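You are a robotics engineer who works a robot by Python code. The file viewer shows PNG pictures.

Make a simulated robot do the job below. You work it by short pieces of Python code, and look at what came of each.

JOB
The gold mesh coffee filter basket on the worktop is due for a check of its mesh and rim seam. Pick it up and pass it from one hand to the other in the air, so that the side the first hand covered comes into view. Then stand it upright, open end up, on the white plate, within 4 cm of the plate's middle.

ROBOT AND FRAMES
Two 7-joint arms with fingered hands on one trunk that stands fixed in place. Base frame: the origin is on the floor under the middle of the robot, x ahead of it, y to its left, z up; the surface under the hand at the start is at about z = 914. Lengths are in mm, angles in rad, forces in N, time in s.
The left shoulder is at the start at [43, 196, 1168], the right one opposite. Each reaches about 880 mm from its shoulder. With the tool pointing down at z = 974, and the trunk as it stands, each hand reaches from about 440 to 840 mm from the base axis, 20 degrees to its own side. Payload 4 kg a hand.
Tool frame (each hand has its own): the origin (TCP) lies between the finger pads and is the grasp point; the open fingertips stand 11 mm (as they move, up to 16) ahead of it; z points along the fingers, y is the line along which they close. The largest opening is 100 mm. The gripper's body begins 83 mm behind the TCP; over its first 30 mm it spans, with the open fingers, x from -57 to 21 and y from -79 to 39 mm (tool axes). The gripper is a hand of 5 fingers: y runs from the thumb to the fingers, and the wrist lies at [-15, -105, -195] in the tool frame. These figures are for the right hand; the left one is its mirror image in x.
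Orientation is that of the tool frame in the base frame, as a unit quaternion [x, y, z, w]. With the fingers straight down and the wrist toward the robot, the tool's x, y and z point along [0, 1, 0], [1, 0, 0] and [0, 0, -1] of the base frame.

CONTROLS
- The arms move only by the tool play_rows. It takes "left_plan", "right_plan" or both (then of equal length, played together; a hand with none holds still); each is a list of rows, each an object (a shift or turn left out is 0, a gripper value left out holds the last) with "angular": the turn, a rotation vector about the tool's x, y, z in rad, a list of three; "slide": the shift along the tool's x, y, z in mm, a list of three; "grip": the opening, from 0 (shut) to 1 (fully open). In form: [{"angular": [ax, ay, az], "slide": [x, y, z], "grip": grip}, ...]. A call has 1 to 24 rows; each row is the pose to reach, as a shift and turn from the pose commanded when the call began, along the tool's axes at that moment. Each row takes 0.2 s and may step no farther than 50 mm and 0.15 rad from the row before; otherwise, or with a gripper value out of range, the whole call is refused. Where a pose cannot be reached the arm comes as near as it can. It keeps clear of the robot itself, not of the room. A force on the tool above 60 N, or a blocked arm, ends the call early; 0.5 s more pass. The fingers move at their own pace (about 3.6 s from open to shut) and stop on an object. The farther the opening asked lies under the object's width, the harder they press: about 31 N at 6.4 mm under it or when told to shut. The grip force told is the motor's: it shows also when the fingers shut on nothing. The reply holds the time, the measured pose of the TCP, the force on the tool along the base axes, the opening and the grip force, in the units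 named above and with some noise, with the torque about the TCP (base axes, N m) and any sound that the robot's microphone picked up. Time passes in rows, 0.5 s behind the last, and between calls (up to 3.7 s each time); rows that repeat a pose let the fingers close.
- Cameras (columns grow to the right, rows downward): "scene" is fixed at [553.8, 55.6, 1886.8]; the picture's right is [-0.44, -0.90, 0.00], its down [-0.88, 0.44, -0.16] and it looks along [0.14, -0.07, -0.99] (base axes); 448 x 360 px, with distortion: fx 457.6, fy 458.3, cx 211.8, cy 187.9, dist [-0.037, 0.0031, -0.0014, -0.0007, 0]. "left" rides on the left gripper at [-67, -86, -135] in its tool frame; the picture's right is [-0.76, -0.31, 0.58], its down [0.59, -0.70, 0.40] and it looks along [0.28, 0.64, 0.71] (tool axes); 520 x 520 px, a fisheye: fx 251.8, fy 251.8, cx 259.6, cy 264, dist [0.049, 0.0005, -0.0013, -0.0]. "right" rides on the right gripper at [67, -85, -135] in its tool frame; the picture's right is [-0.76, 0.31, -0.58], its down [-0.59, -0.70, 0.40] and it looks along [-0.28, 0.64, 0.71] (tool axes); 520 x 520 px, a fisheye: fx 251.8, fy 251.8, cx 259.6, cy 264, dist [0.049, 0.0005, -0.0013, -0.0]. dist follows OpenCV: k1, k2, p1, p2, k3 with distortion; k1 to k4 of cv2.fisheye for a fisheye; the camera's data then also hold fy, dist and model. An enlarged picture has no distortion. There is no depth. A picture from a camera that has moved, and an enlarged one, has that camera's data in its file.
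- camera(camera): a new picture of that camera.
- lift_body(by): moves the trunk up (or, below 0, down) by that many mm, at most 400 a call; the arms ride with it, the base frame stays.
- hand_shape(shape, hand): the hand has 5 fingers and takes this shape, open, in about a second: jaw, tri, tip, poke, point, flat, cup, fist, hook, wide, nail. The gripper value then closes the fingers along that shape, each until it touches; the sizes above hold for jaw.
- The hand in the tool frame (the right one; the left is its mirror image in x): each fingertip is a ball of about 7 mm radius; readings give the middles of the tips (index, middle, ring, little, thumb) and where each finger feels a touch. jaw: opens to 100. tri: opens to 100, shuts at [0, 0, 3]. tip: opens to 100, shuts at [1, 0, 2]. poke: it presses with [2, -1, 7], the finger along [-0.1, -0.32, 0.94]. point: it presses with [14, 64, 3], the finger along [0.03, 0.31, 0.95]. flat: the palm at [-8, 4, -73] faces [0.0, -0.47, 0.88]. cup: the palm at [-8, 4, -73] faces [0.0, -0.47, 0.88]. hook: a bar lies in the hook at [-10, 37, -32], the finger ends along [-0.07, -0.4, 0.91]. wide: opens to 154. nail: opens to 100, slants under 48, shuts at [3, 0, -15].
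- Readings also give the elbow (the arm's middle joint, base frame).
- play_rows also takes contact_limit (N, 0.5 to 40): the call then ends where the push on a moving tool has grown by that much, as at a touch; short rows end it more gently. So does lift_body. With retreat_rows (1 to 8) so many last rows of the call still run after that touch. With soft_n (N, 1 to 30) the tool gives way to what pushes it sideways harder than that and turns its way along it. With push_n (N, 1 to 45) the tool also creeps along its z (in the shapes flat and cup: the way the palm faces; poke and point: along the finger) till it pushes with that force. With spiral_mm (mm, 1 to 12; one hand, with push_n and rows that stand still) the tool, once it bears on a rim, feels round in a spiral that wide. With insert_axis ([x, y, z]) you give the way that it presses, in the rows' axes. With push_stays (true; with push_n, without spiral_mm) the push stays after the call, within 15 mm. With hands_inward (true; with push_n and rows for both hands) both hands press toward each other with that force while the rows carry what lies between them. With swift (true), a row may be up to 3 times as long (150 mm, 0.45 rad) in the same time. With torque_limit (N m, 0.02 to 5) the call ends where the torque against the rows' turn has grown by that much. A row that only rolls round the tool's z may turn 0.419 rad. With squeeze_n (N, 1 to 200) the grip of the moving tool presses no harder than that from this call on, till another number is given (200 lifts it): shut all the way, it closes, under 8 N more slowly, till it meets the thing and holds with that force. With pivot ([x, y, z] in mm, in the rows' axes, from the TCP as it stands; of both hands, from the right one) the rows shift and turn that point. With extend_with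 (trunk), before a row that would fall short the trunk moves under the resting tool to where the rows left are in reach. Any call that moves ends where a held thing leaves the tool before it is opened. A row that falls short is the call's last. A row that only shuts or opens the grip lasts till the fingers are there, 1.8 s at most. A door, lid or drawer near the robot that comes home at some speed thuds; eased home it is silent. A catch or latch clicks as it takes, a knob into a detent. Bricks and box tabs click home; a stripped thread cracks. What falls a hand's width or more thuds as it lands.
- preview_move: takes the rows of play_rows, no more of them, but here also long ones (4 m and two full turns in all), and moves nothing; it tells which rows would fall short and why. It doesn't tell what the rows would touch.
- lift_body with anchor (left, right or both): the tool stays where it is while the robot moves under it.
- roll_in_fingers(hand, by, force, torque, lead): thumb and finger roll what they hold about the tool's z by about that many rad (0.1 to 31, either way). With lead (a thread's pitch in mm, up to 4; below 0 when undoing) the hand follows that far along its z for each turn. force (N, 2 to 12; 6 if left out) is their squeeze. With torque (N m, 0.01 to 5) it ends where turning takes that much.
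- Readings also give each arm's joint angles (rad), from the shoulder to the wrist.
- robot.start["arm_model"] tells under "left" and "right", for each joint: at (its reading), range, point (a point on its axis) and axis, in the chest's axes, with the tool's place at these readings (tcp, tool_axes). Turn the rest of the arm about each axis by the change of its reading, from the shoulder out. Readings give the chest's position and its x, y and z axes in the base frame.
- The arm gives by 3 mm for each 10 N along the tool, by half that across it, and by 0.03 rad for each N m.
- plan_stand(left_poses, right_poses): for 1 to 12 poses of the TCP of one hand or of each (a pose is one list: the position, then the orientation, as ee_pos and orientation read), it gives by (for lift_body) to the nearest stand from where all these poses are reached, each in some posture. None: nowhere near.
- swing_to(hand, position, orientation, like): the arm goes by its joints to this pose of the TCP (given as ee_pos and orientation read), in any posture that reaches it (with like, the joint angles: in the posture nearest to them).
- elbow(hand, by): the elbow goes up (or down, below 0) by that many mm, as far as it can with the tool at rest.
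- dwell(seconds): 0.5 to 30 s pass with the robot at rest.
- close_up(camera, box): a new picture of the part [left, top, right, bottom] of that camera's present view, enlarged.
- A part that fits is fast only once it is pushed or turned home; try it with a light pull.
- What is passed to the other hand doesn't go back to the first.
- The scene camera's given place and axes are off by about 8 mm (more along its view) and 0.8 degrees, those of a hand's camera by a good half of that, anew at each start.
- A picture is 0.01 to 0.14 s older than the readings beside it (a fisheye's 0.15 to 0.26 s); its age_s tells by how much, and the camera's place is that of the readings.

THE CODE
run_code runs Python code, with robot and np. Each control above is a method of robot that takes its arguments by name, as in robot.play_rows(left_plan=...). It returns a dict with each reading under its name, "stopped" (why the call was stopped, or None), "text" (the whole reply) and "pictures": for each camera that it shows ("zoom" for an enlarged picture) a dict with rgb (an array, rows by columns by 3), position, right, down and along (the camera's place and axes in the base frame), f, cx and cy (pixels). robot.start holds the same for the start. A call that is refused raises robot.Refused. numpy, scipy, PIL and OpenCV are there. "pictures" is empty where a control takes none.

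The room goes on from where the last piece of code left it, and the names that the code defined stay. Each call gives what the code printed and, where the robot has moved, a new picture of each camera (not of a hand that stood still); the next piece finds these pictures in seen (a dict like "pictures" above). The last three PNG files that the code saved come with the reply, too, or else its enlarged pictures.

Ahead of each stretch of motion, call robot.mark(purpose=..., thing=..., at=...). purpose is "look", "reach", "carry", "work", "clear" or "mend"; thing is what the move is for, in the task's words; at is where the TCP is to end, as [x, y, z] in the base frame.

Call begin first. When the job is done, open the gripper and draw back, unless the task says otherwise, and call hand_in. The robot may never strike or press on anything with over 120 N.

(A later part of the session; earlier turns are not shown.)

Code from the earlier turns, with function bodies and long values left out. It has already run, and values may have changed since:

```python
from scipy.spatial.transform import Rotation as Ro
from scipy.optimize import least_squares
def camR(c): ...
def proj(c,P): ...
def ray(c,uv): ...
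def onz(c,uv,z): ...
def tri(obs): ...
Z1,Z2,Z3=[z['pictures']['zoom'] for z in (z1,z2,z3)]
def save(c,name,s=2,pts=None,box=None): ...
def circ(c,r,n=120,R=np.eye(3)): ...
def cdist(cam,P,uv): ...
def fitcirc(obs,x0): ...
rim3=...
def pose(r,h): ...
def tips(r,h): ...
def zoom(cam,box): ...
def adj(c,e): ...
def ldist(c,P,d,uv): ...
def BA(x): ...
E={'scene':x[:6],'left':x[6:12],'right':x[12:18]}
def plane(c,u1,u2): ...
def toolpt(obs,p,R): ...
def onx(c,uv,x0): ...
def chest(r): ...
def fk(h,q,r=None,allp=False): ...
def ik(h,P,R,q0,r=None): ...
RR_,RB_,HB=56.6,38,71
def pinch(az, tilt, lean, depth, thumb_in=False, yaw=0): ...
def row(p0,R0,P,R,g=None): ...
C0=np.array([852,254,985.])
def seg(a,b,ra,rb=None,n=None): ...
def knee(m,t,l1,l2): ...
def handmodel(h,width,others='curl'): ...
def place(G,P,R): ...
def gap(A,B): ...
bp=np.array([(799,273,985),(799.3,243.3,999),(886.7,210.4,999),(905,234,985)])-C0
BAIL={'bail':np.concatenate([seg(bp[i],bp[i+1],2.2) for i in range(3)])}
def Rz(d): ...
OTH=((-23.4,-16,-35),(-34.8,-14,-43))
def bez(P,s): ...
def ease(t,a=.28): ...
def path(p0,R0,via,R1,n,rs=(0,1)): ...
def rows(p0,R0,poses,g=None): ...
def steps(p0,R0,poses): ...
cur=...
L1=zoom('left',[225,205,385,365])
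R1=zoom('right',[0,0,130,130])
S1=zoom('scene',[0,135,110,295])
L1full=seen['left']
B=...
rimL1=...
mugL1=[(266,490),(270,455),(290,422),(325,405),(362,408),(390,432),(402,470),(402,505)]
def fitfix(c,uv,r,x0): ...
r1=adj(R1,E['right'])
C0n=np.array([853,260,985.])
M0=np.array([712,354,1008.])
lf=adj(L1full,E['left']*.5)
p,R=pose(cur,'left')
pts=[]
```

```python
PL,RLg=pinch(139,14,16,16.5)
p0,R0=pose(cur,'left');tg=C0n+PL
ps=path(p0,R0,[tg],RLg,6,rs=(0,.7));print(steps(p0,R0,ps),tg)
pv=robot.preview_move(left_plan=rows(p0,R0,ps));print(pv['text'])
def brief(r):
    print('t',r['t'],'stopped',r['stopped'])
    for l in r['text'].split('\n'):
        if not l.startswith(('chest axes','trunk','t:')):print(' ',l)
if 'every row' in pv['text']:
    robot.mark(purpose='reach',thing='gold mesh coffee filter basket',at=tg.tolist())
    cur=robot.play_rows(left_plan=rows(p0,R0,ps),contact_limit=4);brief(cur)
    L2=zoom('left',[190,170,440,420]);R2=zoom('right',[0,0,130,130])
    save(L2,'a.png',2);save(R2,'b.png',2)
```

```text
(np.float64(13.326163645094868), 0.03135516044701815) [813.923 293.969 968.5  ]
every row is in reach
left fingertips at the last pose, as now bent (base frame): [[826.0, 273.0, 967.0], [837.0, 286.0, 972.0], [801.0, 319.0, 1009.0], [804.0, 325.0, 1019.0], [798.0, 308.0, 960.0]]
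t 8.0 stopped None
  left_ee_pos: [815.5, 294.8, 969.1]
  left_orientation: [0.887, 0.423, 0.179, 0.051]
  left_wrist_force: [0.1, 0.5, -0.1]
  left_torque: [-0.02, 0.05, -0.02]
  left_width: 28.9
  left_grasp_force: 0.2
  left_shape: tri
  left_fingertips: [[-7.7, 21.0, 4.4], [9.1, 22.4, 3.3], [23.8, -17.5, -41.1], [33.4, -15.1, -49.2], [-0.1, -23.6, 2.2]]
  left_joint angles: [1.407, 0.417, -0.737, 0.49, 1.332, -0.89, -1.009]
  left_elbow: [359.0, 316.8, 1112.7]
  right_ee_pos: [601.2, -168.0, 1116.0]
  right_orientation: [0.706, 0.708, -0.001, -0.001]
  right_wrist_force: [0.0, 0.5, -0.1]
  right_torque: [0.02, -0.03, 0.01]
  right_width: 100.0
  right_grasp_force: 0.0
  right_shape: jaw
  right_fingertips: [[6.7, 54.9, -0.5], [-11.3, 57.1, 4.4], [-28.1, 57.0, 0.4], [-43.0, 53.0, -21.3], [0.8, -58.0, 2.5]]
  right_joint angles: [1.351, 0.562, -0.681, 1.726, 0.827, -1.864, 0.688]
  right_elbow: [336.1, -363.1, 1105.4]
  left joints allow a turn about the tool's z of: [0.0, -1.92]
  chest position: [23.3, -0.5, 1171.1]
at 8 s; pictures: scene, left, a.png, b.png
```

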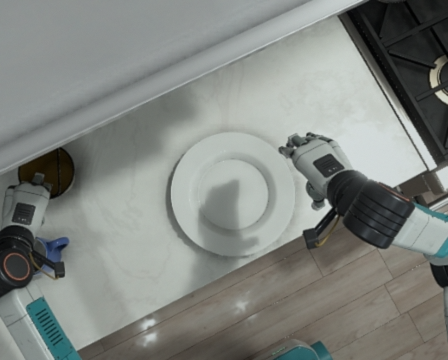

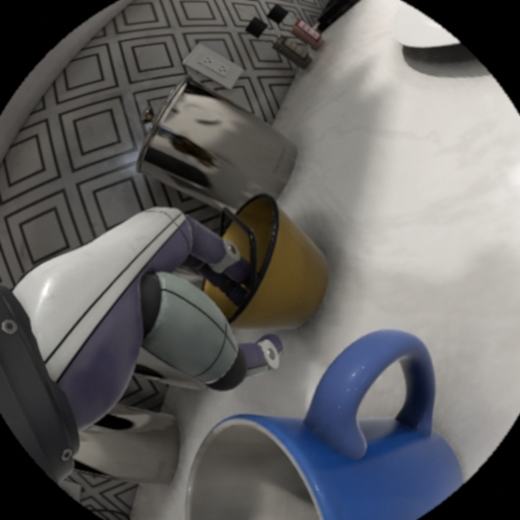

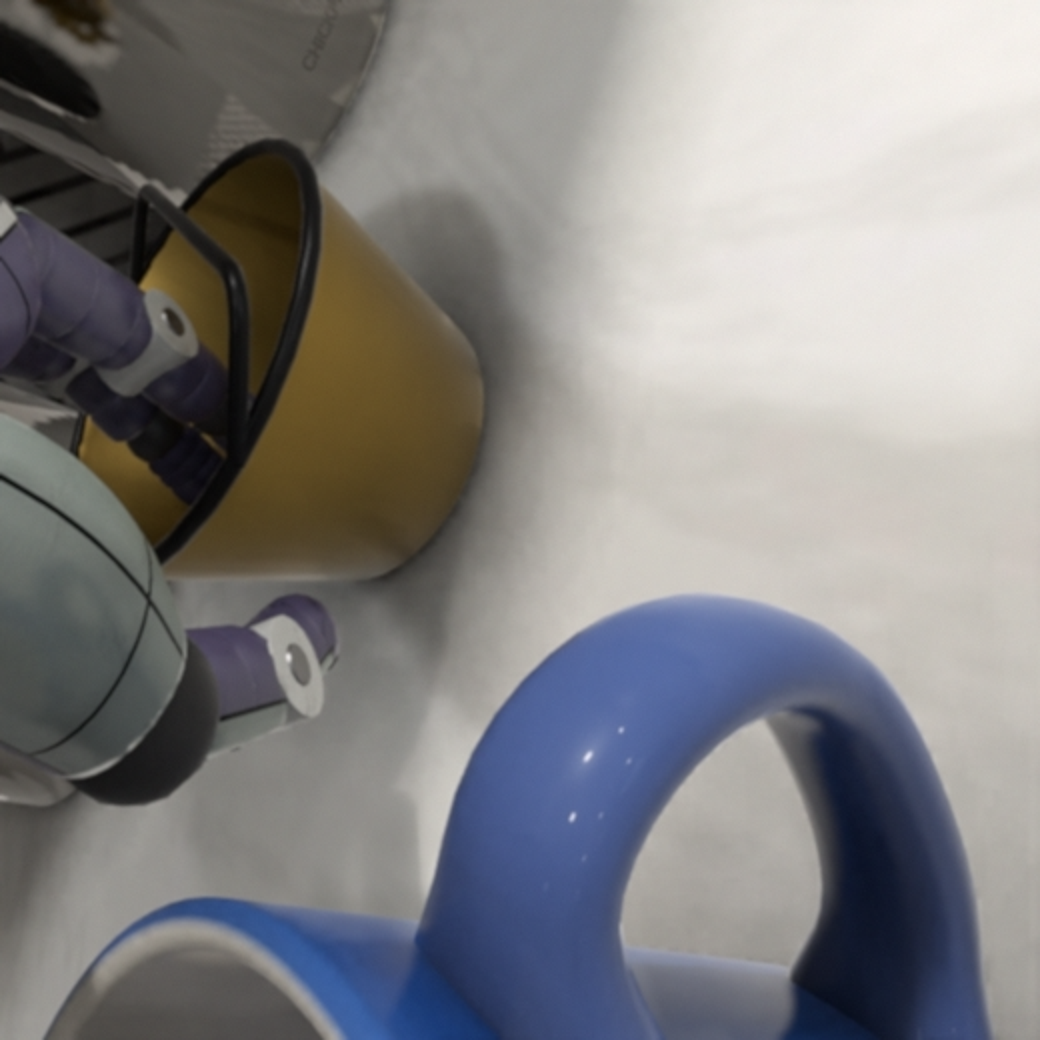

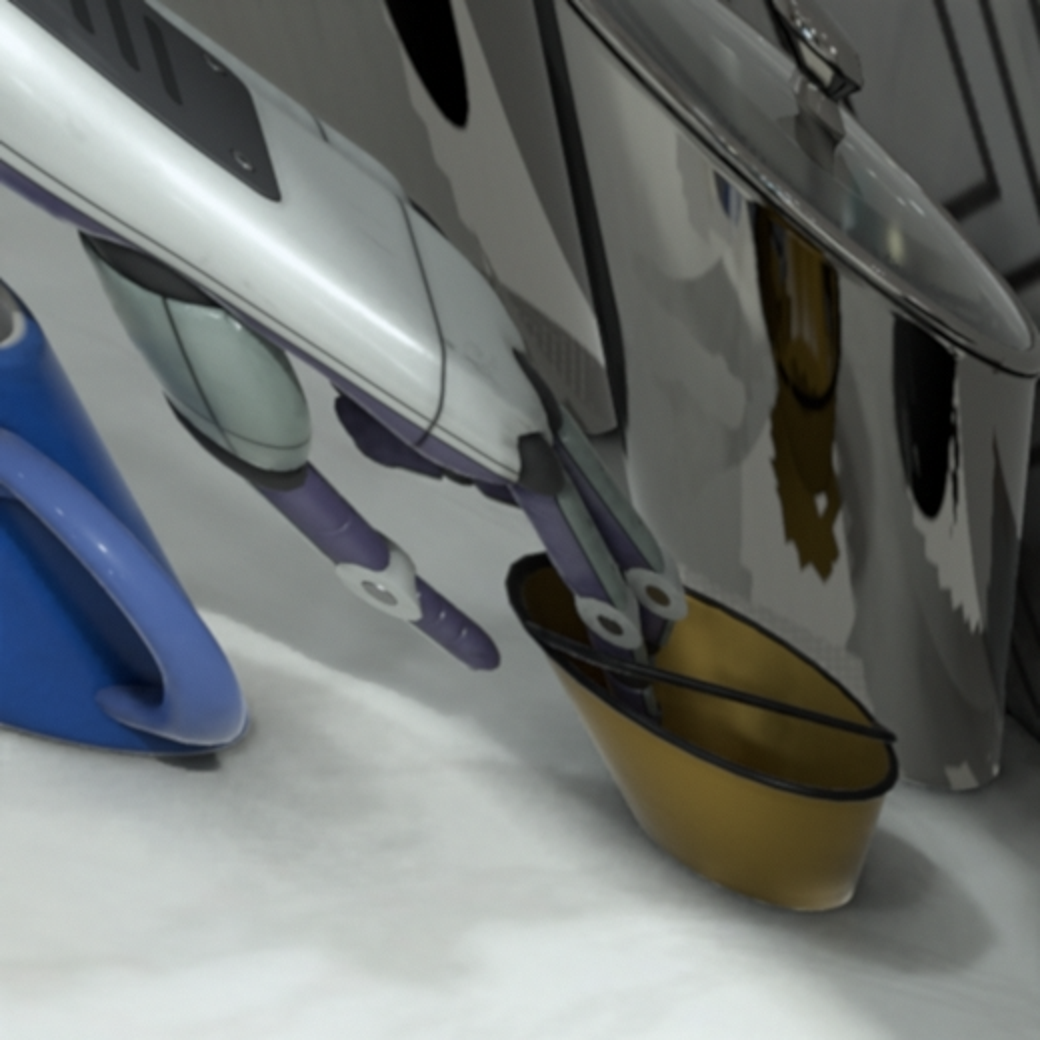

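```python
cur=robot.play_rows(left_plan=[{'grip':0}],squeeze_n=14);brief(cur)
L3=zoom('left',[190,170,440,420]);R3=zoom('right',[0,0,130,130])
save(L3,'a.png',2);save(R3,'b.png',2)
```

```text
t 11.1 stopped None
  left_ee_pos: [815.9, 290.7, 967.8]
  left_orientation: [0.887, 0.422, 0.179, 0.05]
  left_wrist_force: [-0.7, 0.0, 0.5]
  left_mean force: [0.06, 0.13, 0.24]
  left_torque: [0.02, 0.01, 0.01]
  left_width: 2.1
  left_grasp_force: 13.8
  left_shape: tri
  left_fingertips: [[-8.1, 10.8, 3.0], [7.2, 4.0, 5.1], [22.4, -20.0, -54.4], [32.2, -16.6, -61.9], [-2.1, -7.2, 2.8]]
  left_touch: [[-10.3, 4.8, 2.0], [7.1, -0.6, 3.7], -, -, [0.0, -1.6, 3.7]]
  left_joint angles: [1.408, 0.407, -0.738, 0.483, 1.328, -0.887, -1.007]
  left_elbow: [358.8, 312.9, 1113.9]
  right_ee_pos: [601.6, -170.1, 1116.6]
  right_orientation: [0.708, 0.707, -0.001, -0.001]
  right_wrist_force: [-0.2, 0.0, 0.3]
  right_mean force: [0.14, -0.05, 0.17]
  right_torque: [0.0, 0.0, -0.01]
  right_width: 100.0
  right_grasp_force: 0.1
  right_shape: jaw
  right_fingertips: [[6.7, 54.9, -0.5], [-11.3, 57.1, 4.4], [-28.1, 57.0, 0.4], [-43.0, 53.0, -21.3], [0.8, -58.0, 2.5]]
  right_joint angles: [1.347, 0.567, -0.679, 1.731, 0.829, -1.866, 0.689]
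  right_elbow: [337.9, -363.3, 1102.0]
  left joints allow a turn about the tool's z of: [0.0, -1.92]
  chest position: [23.5, -0.9, 1171.1]
at 11 s; pictures: scene, left, a.png, b.png
```

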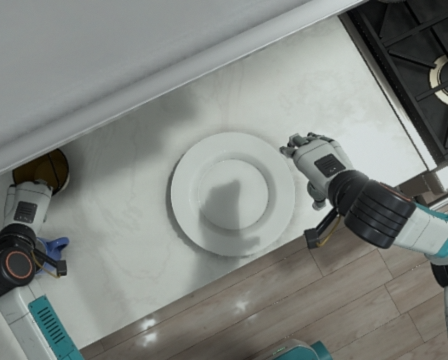

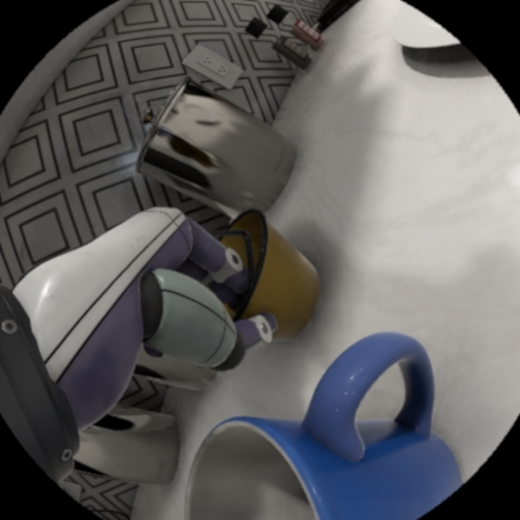

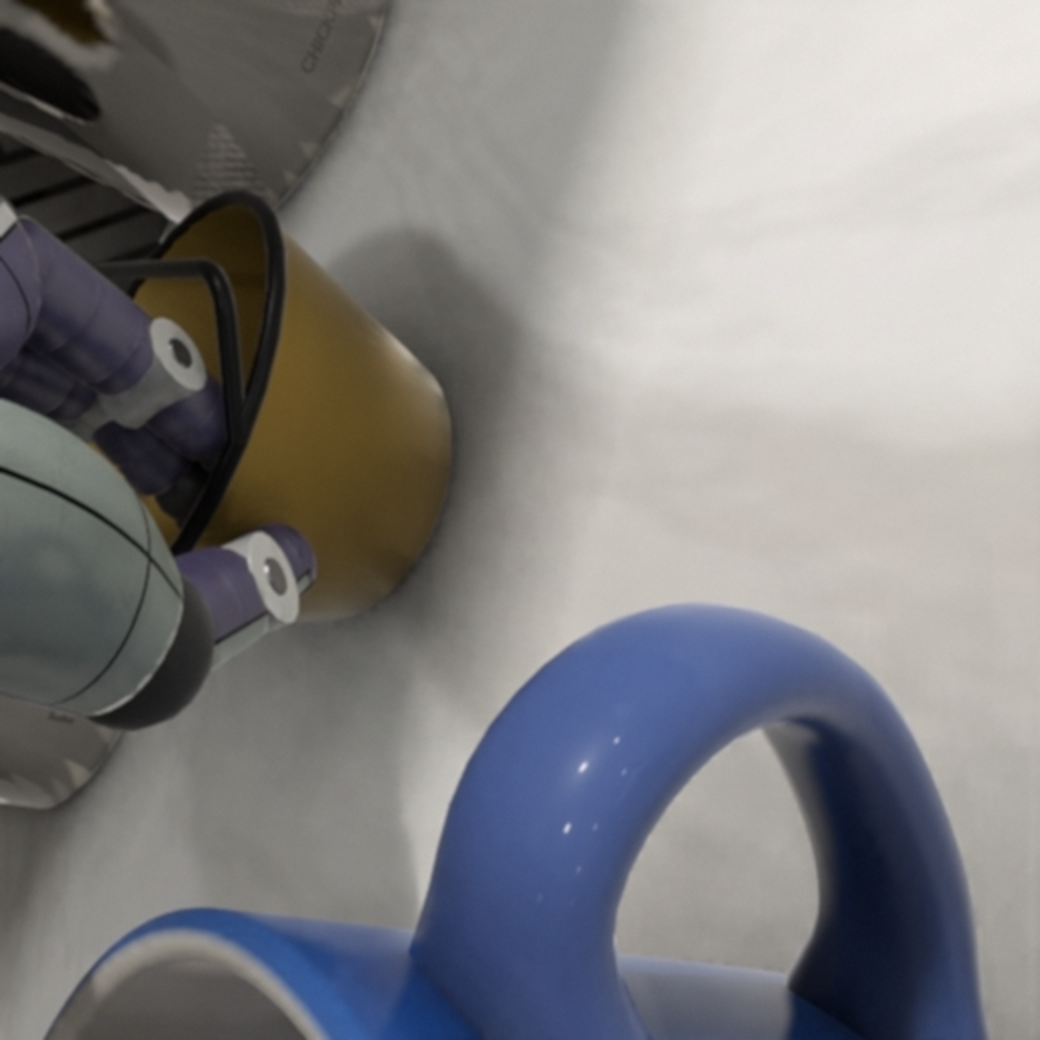

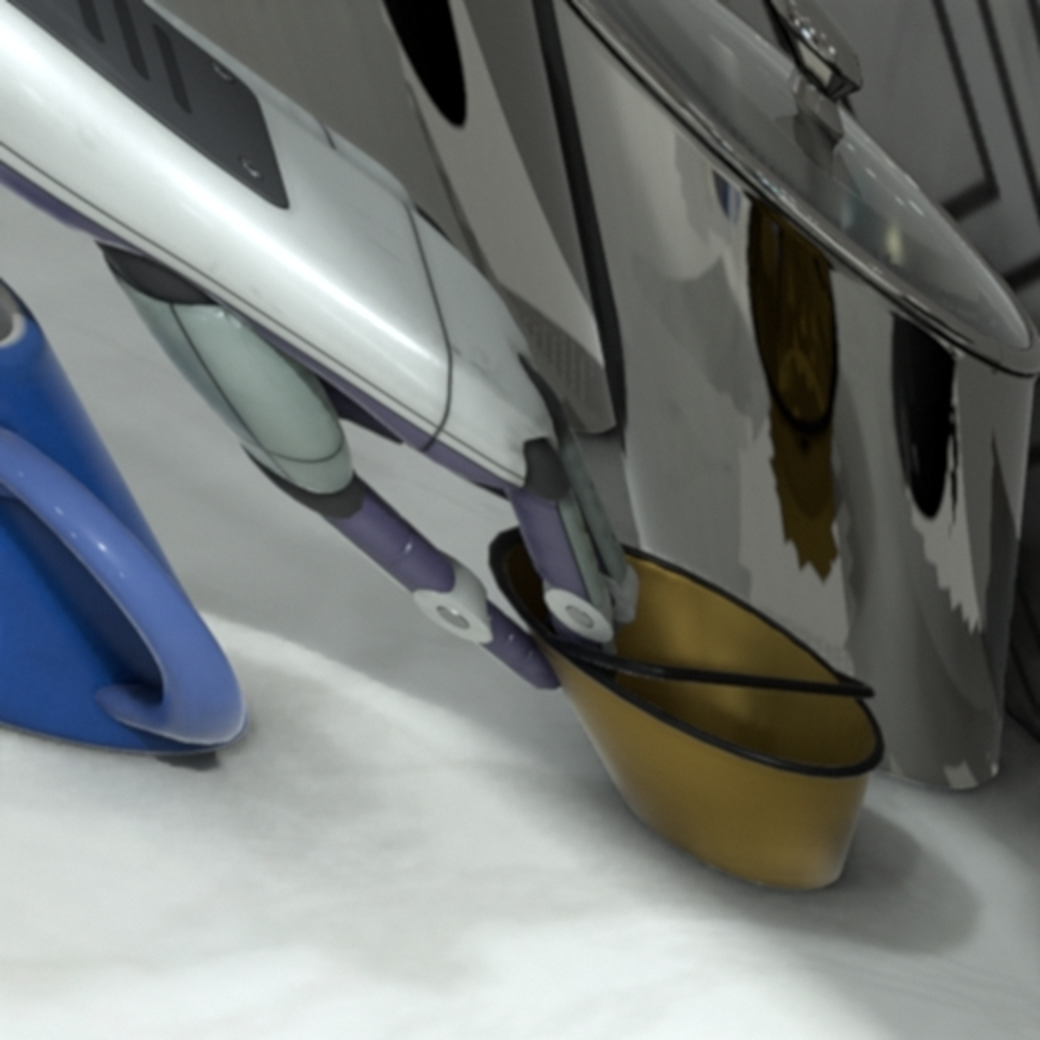

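```python
p0,R0=pose(cur,'left');tg=p0+[-22,-22,85]
ps=path(p0,R0,[p0+[0,-2,50],tg],R0,7);print(steps(p0,R0,ps),tg)
robot.mark(purpose='carry',thing='gold mesh coffee filter basket',at=tg.tolist())
cur=robot.play_rows(left_plan=rows(p0,R0,ps));brief(cur)
L4=zoom('left',[180,180,360,360]);R4=zoom('right',[0,0,140,130]);S4=zoom('scene',[0,135,100,235])
save(L4,'a.png',2);save(R4,'b.png',2);save(S4,'c.png',2)
```

```text
(np.float64(18.31077952994219), 0.0) [ 793.9  268.7 1052.8]
t 13.0 stopped None
  left_ee_pos: [794.1, 266.5, 1052.6]
  left_orientation: [0.887, 0.423, 0.178, 0.05]
  left_wrist_force: [0.6, -0.1, -1.4]
  left_torque: [0.0, 0.03, -0.04]
  left_width: 0.0
  left_grasp_force: 14.4
  left_shape: tri
  left_fingertips: [[-8.7, 9.5, 3.5], [7.2, 4.0, 5.1], [22.6, -19.1, -54.9], [32.4, -17.2, -63.0], [-2.1, -7.2, 2.8]]
  left_touch: [[-11.0, 4.8, 2.4], [7.3, -1.0, 3.7], -, -, [0.0, -1.8, 2.8]]
  left_joint angles: [1.45, 0.531, -0.838, 0.831, 1.267, -1.004, -0.679]
  left_elbow: [348.5, 352.6, 1129.5]
  right_ee_pos: [601.6, -169.7, 1116.5]
  right_orientation: [0.707, 0.707, -0.001, -0.001]
  right_wrist_force: [0.1, -0.4, -1.1]
  right_torque: [0.05, -0.01, -0.01]
  right_width: 100.0
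  right_grasp_force: 0.2
  right_shape: jaw
  right_fingertips: [[6.7, 54.9, -0.5], [-11.3, 57.1, 4.4], [-28.1, 57.0, 0.4], [-43.0, 53.0, -21.3], [0.8, -58.0, 2.5]]
  right_joint angles: [1.347, 0.564, -0.679, 1.728, 0.829, -1.864, 0.688]
  right_elbow: [338.2, -365.3, 1102.8]
  left joints allow a turn about the tool's z of: [0.175, -2.094]
  chest position: [23.2, -0.5, 1171.4]
at 13 s; pictures: scene, left, a.png, b.png, c.png
```

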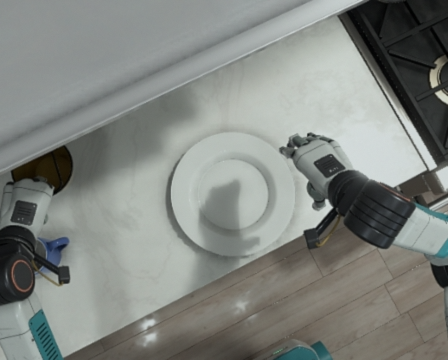

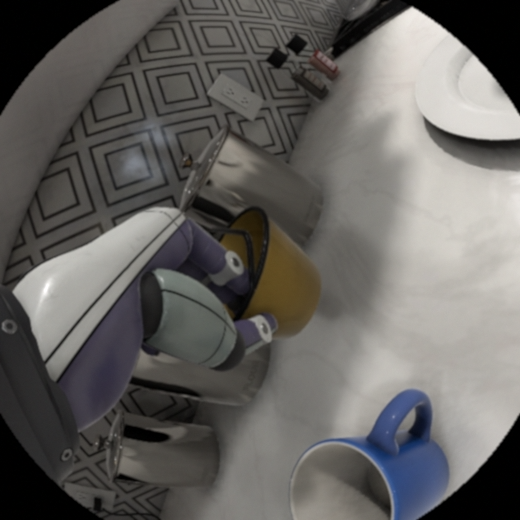

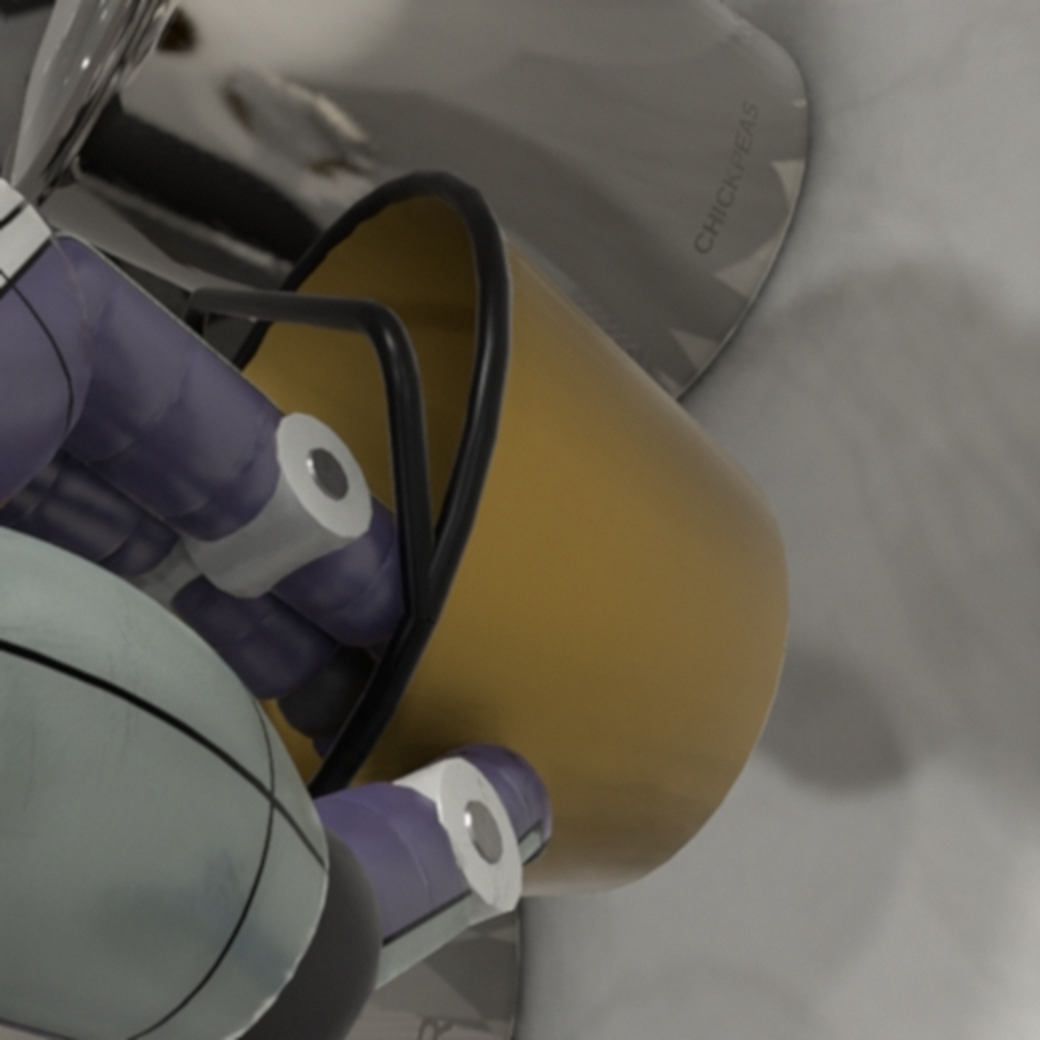

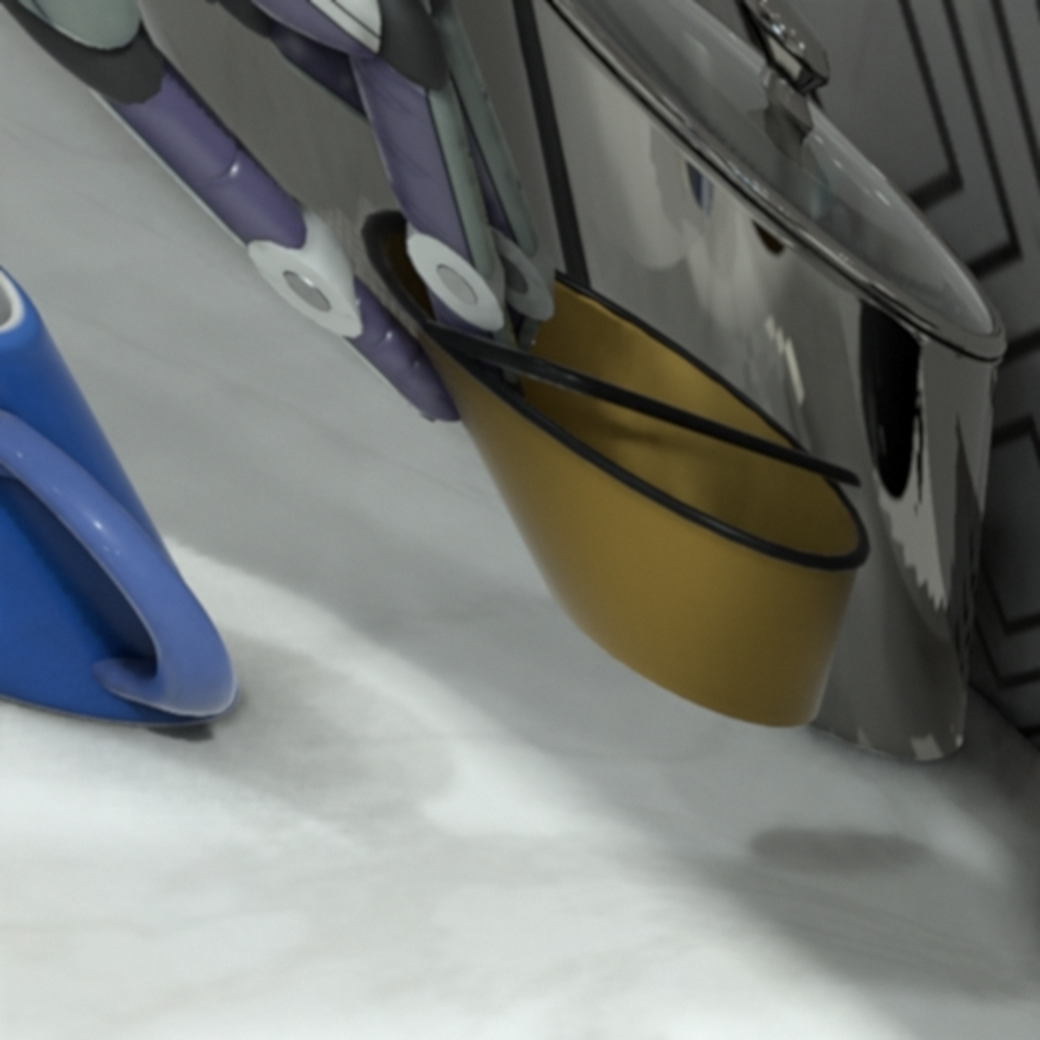

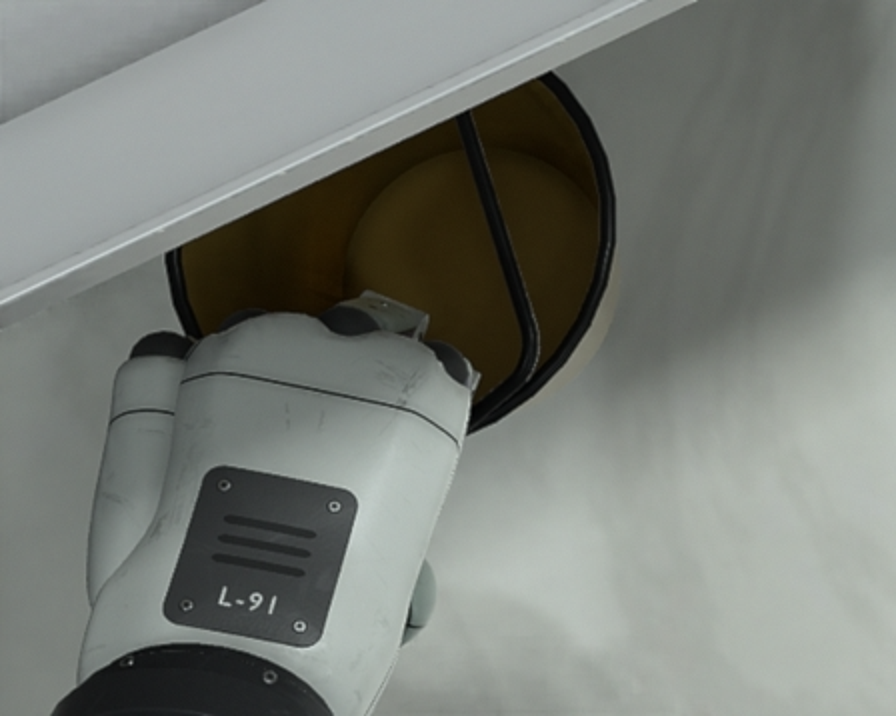

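```python
def fitb(obs,ptobs,C,Rb,shift=None):
    # obs: (cam, rim px, weight); ptobs: (cam, local pt, px)
    def f(x):
        R=Ro.from_rotvec(x[3:6]).as_matrix()@Rb;o=[]
        for c,uv,w in obs:
            o.append(w*cdist(c,circ(x[:3],RR_,240,R),uv)*((x[:3]-c['position'])@c['along'])/c['f'])
        for c,lp,uv,w in ptobs:
            o.append(w*(proj(c,x[:3]+R@lp)[0]-uv)*((x[:3]-c['position'])@c['along'])/c['f'])
        return np.concatenate(o)
    s=least_squares(f,np.r_[C,0,0,0],x_scale=[1,1,1,.02,.02,.02]);R=Ro.from_rotvec(s.x[3:6]).as_matrix()@Rb
    print('fit',s.x[:3],'axis',R[:,2],'yaw',np.degrees(np.arctan2(R[1,0],R[0,0])),'rms',np.sqrt((s.fun**2).mean()))
    return s.x[:3],R
h2=lambda a:np.array(a,float)/2-.25
l4,r4,s4=adj(L4,E['left']*.5),adj(R4,E['right']),adj(S4,E['scene'])
rl=h2([(245,355),(300,275),(360,213),(425,182),(470,205),(492,270),(492,370),(470,490),(430,600),(380,705),(328,785)])
rr=h2([(395,220),(374,232),(392,282),(500,385),(600,461),(700,520),(780,552),(840,563),(861,545),(840,492),(760,410),(680,345),(600,297)])
rs=h2([(548,78),(590,140),(606,215),(595,290),(555,360),(505,408),(192,330),(177,290),(173,255)])
Cb,Rb=fitb([(l4,rl,1),(r4,rr,.3),(s4,rs,.3)],[(l4,bp[1],h2((385,320)),.5),(l4,bp[2],h2((198,298)),.5),(l4,bp[0],h2((420,620)),.5)],[842,248,1070],Rz(18))
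p,R=pose(cur,'left');inL=(R.T@(Cb-p),R.T@Rb)
def bpts(C,R): return [(circ(C,RR_,48,R),'red'),(circ(C-R[:,2]*HB,RB_,40,R),'cyan'),(C+bp@R.T,'lime')]
save(l4,'a.png',1.5,bpts(Cb,Rb));save(s4,'b.png',1.5,bpts(Cb,Rb))
PLb,RLb=Rb.T@(p-Cb),Rb.T@R
HL=place(handmodel('left',0,OTH),PLb,RLb)
qL=np.array(cur['left_joint angles']);qR=np.array(cur['right_joint angles'])
for az,yw in ((3,12),):
    PRg,RRg=pinch(az,16,-16,17,yaw=yw);H=place(handmodel('right',28,OTH),PRg,RRg)
    print(az,yw,gap(H,HL),gap(H,BAIL))
    for CH in ([570,10,1110],[590,10,1110]):
      for Yw in (-70,-78):
        for pit in (0,-15,-25):
            Y=Ro.from_euler('y',pit,degrees=True).as_matrix()@Rz(Yw)
            a=ik('left',CH+Y@PLb,Y@RLb,qL);b=ik('right',CH+Y@PRg,Y@RRg,qR)
            print(CH,Yw,pit,a[0].round(2),round(a[1],1),b[0].round(2),round(b[1],1))
```

```text
fit [ 839.536  244.776 1065.384] axis [-0.008  0.015  1.   ] yaw 11.132374181575598 rms 0.7296487114776923
3 12 (28.0, 'middle', 'middle') (9.4, 'index', 'bail')
[570, 10, 1110] -70 0 [ 1.4   0.39 -0.71  1.12  1.87 -1.76 -1.39] 0.0 [ 1.32  0.14 -0.32  1.    1.53 -1.98 -1.42] 0.0
[570, 10, 1110] -70 -15 [ 1.37  0.49 -0.74  1.36  1.81 -1.59 -1.47] 0.0 [ 1.26  0.22 -0.37  1.24  1.51 -1.87 -1.51] 0.0
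[570, 10, 1110] -70 -25 [ 1.34  0.55 -0.75  1.5   1.76 -1.48 -1.53] 0.0 [ 1.22  0.27 -0.4   1.39  1.49 -1.78 -1.57] 0.0
[570, 10, 1110] -78 0 [ 1.46  0.3  -0.7   0.93  1.85 -1.89 -1.55] 0.0 [ 1.24  0.2  -0.32  1.19  1.53 -1.89 -1.26] 0.0
[570, 10, 1110] -78 -15 [ 1.42  0.41 -0.74  1.2   1.82 -1.72 -1.62] 0.0 [ 1.19  0.27 -0.36  1.4   1.5  -1.77 -1.37] 0.0
[570, 10, 1110] -78 -25 [ 1.4   0.48 -0.76  1.37  1.78 -1.61 -1.66] 0.0 [ 1.15  0.32 -0.39  1.53  1.47 -1.67 -1.44] 0.0
[590, 10, 1110] -70 0 [ 1.44  0.33 -0.7   0.98  1.83 -1.79 -1.46] 0.0 [ 1.4   0.12 -0.33  0.83  1.49 -1.98 -1.52] 0.1
[590, 10, 1110] -70 -15 [ 1.39  0.44 -0.74  1.24  1.79 -1.62 -1.53] 0.0 [ 1.31  0.19 -0.38  1.11  1.49 -1.86 -1.58] 0.0
[590, 10, 1110] -70 -25 [ 1.36  0.51 -0.75  1.4   1.75 -1.5  -1.58] 0.0 [ 1.27  0.25 -0.41  1.28  1.47 -1.78 -1.63] 0.0
[590, 10, 1110] -78 0 [ 1.52  0.23 -0.69  0.75  1.79 -1.92 -1.66] 0.0 [ 1.3   0.17 -0.33  1.06  1.51 -1.89 -1.34] 0.0
[590, 10, 1110] -78 -15 [ 1.45  0.36 -0.74  1.07  1.79 -1.75 -1.69] 0.0 [ 1.23  0.25 -0.37  1.29  1.48 -1.76 -1.43] 0.0
[590, 10, 1110] -78 -25 [ 1.42  0.44 -0.76  1.26  1.76 -1.63 -1.72] 0.0 [ 1.19  0.3  -0.4   1.43  1.46 -1.67 -1.5 ] 0.0
at 13 s; pictures: a.png, b.png
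```

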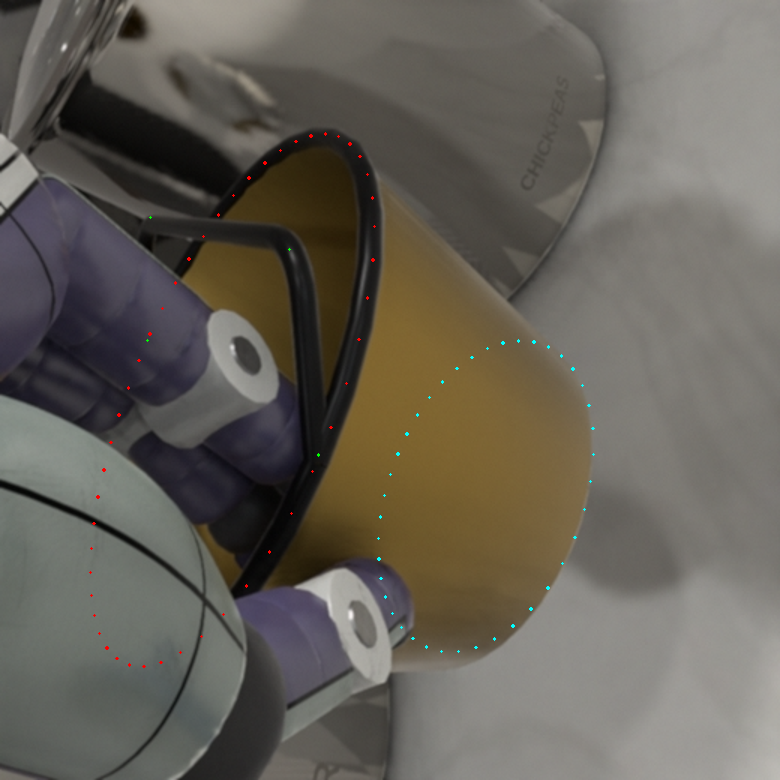

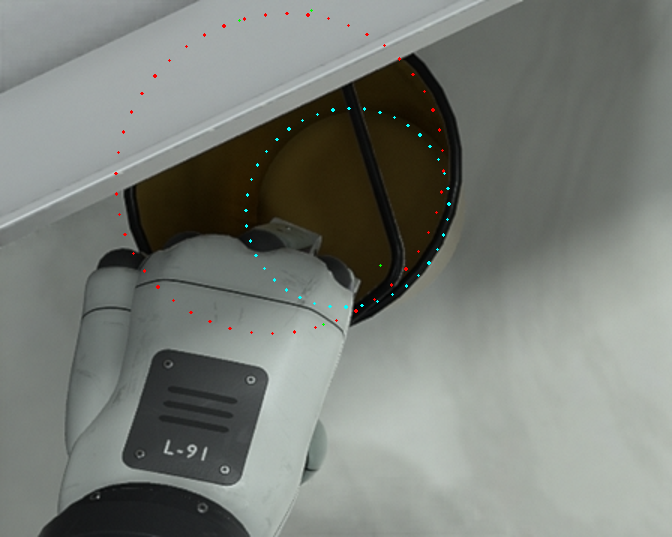

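```python
CH=np.array([585,10,1095.]);Y=Ro.from_euler('y',-12,degrees=True).as_matrix()@Rz(-76)
PRg,RRg=pinch(3,16,-16,17,yaw=12)
BODY={'body':np.concatenate([np.c_[circ([0,0,-d],RR_-(RR_-RB_)*d/HB,70),np.full(70,2.2)] for d in np.linspace(0,HB,10)]),**BAIL}
pl0,Rl0=pose(cur,'left');pr0,Rr0=pose(cur,'right')
tl,Rtl=CH+Y@PLb,Y@RLb;Rtr=Y@RRg;tr=CH+Y@(PRg+np.array([15,0,52]))
n=22
psl=path(pl0,Rl0,[pl0+[-70,-110,40],tl],Rtl,n);psr=path(pr0,Rr0,[pr0+[-10,40,40],tr],Rtr,n)
print(steps(pl0,Rl0,psl),steps(pr0,Rr0,psr),tl,tr)
for (a,A),(b,Bq) in zip(psl,psr):
    H=place(handmodel('right',30,OTH),b,Bq)
    print(gap(H,place(BODY,a+A@inL[0],A@inL[1])),gap(H,place(handmodel('left',0,OTH),a,A)),(a+A@[15,-105,-195]).round(),(b+Bq@[-15,-105,-195]).round())
print(robot.preview_move(left_plan=rows(pl0,Rl0,psl+[psl[-1]]),right_plan=rows(pr0,Rr0,psr+[(CH+Y@PRg,Rtr)],.3))['text'])
```

```text
(np.float64(18.049802315973434), 0.09677130971476829) (np.float64(7.814213767290785), 0.1334558604824641) [ 606.681   56.581 1087.259] [ 596.043  -53.944 1133.129]
(392.9, 'index', 'body') (357.9, 'cam', 'cam') [ 656.  333. 1214.] [ 497. -185. 1312.]
(385.9, 'index', 'body') (359.3, 'cam', 'cam') [ 655.  332. 1215.] [ 495. -187. 1312.]
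(374.3, 'index', 'body') (361.7, 'cam', 'cam') [ 653.  330. 1216.] [ 493. -190. 1313.]
(358.2, 'index', 'body') (365.3, 'cam', 'cam') [ 651.  328. 1219.] [ 490. -194. 1313.]
(337.6, 'index', 'body') (352.6, 'index', 'palm') [ 648.  326. 1222.] [ 487. -199. 1314.]
(312.9, 'index', 'body') (331.1, 'index', 'palm') [ 645.  322. 1226.] [ 486. -205. 1314.]
(285.8, 'index', 'body') (307.5, 'index', 'palm') [ 643.  317. 1229.] [ 486. -211. 1314.]
(259.0, 'index', 'body') (284.5, 'index', 'palm') [ 641.  312. 1233.] [ 488. -217. 1313.]
(232.3, 'index', 'body') (262.3, 'index', 'palm') [ 639.  305. 1236.] [ 491. -222. 1312.]
(205.3, 'index', 'body') (240.8, 'index', 'palm') [ 638.  299. 1239.] [ 497. -227. 1310.]
(178.8, 'middle', 'body') (218.2, 'middle', 'palm') [ 637.  291. 1242.] [ 505. -230. 1308.]
(151.7, 'middle', 'body') (196.4, 'middle', 'palm') [ 636.  282. 1245.] [ 514. -232. 1306.]
(124.3, 'middle', 'bail') (175.5, 'middle', 'palm') [ 635.  273. 1248.] [ 524. -233. 1304.]
(95.8, 'middle', 'bail') (153.2, 'middle', 'middle') [ 635.  262. 1250.] [ 536. -233. 1302.]
(69.8, 'middle', 'bail') (130.2, 'middle', 'middle') [ 634.  251. 1252.] [ 548. -231. 1300.]
(48.4, 'middle', 'bail') (107.8, 'middle', 'middle') [ 633.  238. 1254.] [ 562. -227. 1298.]
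(36.1, 'index', 'bail') (88.7, 'middle', 'middle') [ 632.  226. 1255.] [ 574. -223. 1296.]
(28.3, 'index', 'bail') (74.0, 'middle', 'middle') [ 631.  216. 1257.] [ 585. -218. 1295.]
(26.5, 'index', 'bail') (63.5, 'middle', 'middle') [ 630.  208. 1257.] [ 593. -214. 1294.]
(27.3, 'index', 'bail') (56.6, 'middle', 'little') [ 629.  201. 1258.] [ 598. -210. 1294.]
(28.7, 'index', 'bail') (51.1, 'middle', 'little') [ 629.  198. 1258.] [ 602. -208. 1293.]
(29.3, 'index', 'bail') (49.2, 'middle', 'little') [ 629.  196. 1258.] [ 603. -207. 1293.]
every row is in reach
left fingertips at the last pose, as now bent (base frame): [[592.0, 59.0, 1082.0], [607.0, 54.0, 1088.0], [617.0, 83.0, 1145.0], [619.0, 79.0, 1157.0], [607.0, 67.0, 1084.0]]
right fingertips at the last pose, as now bent (base frame): [[569.0, 5.0, 1089.0], [583.0, 15.0, 1093.0], [595.0, 20.0, 1104.0], [603.0, 15.0, 1128.0], [633.0, -87.0, 1069.0]]
at 13 s; pictures: scene
```

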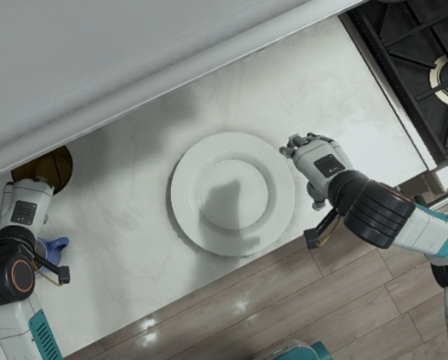

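```python
robot.mark(purpose='reach',thing='gold mesh coffee filter basket',at=(CH+Y@PRg).tolist())
cur=robot.hand_shape(shape='tri',hand='right');print(cur['stopped'],cur['left_grasp_force'],cur['right_shape'])
robot.mark(purpose='carry',thing='gold mesh coffee filter basket',at=tl.tolist())
cur=robot.play_rows(left_plan=rows(pl0,Rl0,psl),right_plan=rows(pr0,Rr0,psr,.28));brief(cur)
L5=zoom('left',[150,130,370,350]);R5=zoom('right',[100,190,340,430]);S5=zoom('scene',[160,160,290,290])
p,R=pose(cur,'left');Cb,Rb=p+R@inL[0],R@inL[1]
l5,r5,s5=adj(L5,E['left']*.5),adj(R5,E['right']*.5),adj(S5,E['scene'])
save(l5,'a.png',2,bpts(Cb,Rb));save(r5,'b.png',2,bpts(Cb,Rb)+[(tips(cur,'right'),'yellow')]);save(s5,'c.png',2,bpts(Cb,Rb))
```

```text
None 14.3 tri
t 19.6 stopped None
  left_ee_pos: [602.7, 62.7, 1086.0]
  left_orientation: [0.918, -0.321, 0.197, 0.122]
  left_wrist_force: [-0.7, 0.1, 0.0]
  left_torque: [0.01, 0.0, 0.0]
  left_width: 0.0
  left_grasp_force: 14.2
  left_shape: tri
  left_fingertips: [[-7.8, 9.1, 2.1], [10.6, 4.6, 3.8], [22.6, -19.1, -54.9], [32.4, -17.2, -63.0], [1.0, -6.3, 3.2]]
  left_touch: [[-9.9, 4.5, 2.9], [10.8, -0.7, 3.6], -, -, [2.1, -3.0, 2.9]]
  left_joint angles: [1.417, 0.401, -0.754, 1.126, 1.831, -1.723, -1.632]
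  left_elbow: [362.7, 315.5, 1115.8]
  right_ee_pos: [594.9, -51.2, 1132.9]
  right_orientation: [-0.242, 0.939, 0.142, 0.197]
  right_wrist_force: [-1.0, -0.4, -0.2]
  right_torque: [0.02, 0.01, 0.02]
  right_width: 27.3
  right_grasp_force: 0.0
  right_shape: tri
  right_fingertips: [[7.5, 20.6, 4.0], [-8.7, 21.7, 4.6], [-23.9, -17.0, -41.2], [-32.5, -15.9, -48.9], [0.3, -21.9, 3.4]]
  right_joint angles: [1.382, 0.375, -0.583, 1.241, 1.744, -1.705, -1.381]
  right_elbow: [361.3, -309.2, 1105.3]
  left joints allow a turn about the tool's z of: [1.571, -4.363]
  right joints allow a turn about the tool's z of: [4.014, -1.745]
  chest position: [23.0, -0.6, 1170.8]
at 20 s; pictures: scene, right, left, a.png, b.png, c.png
```

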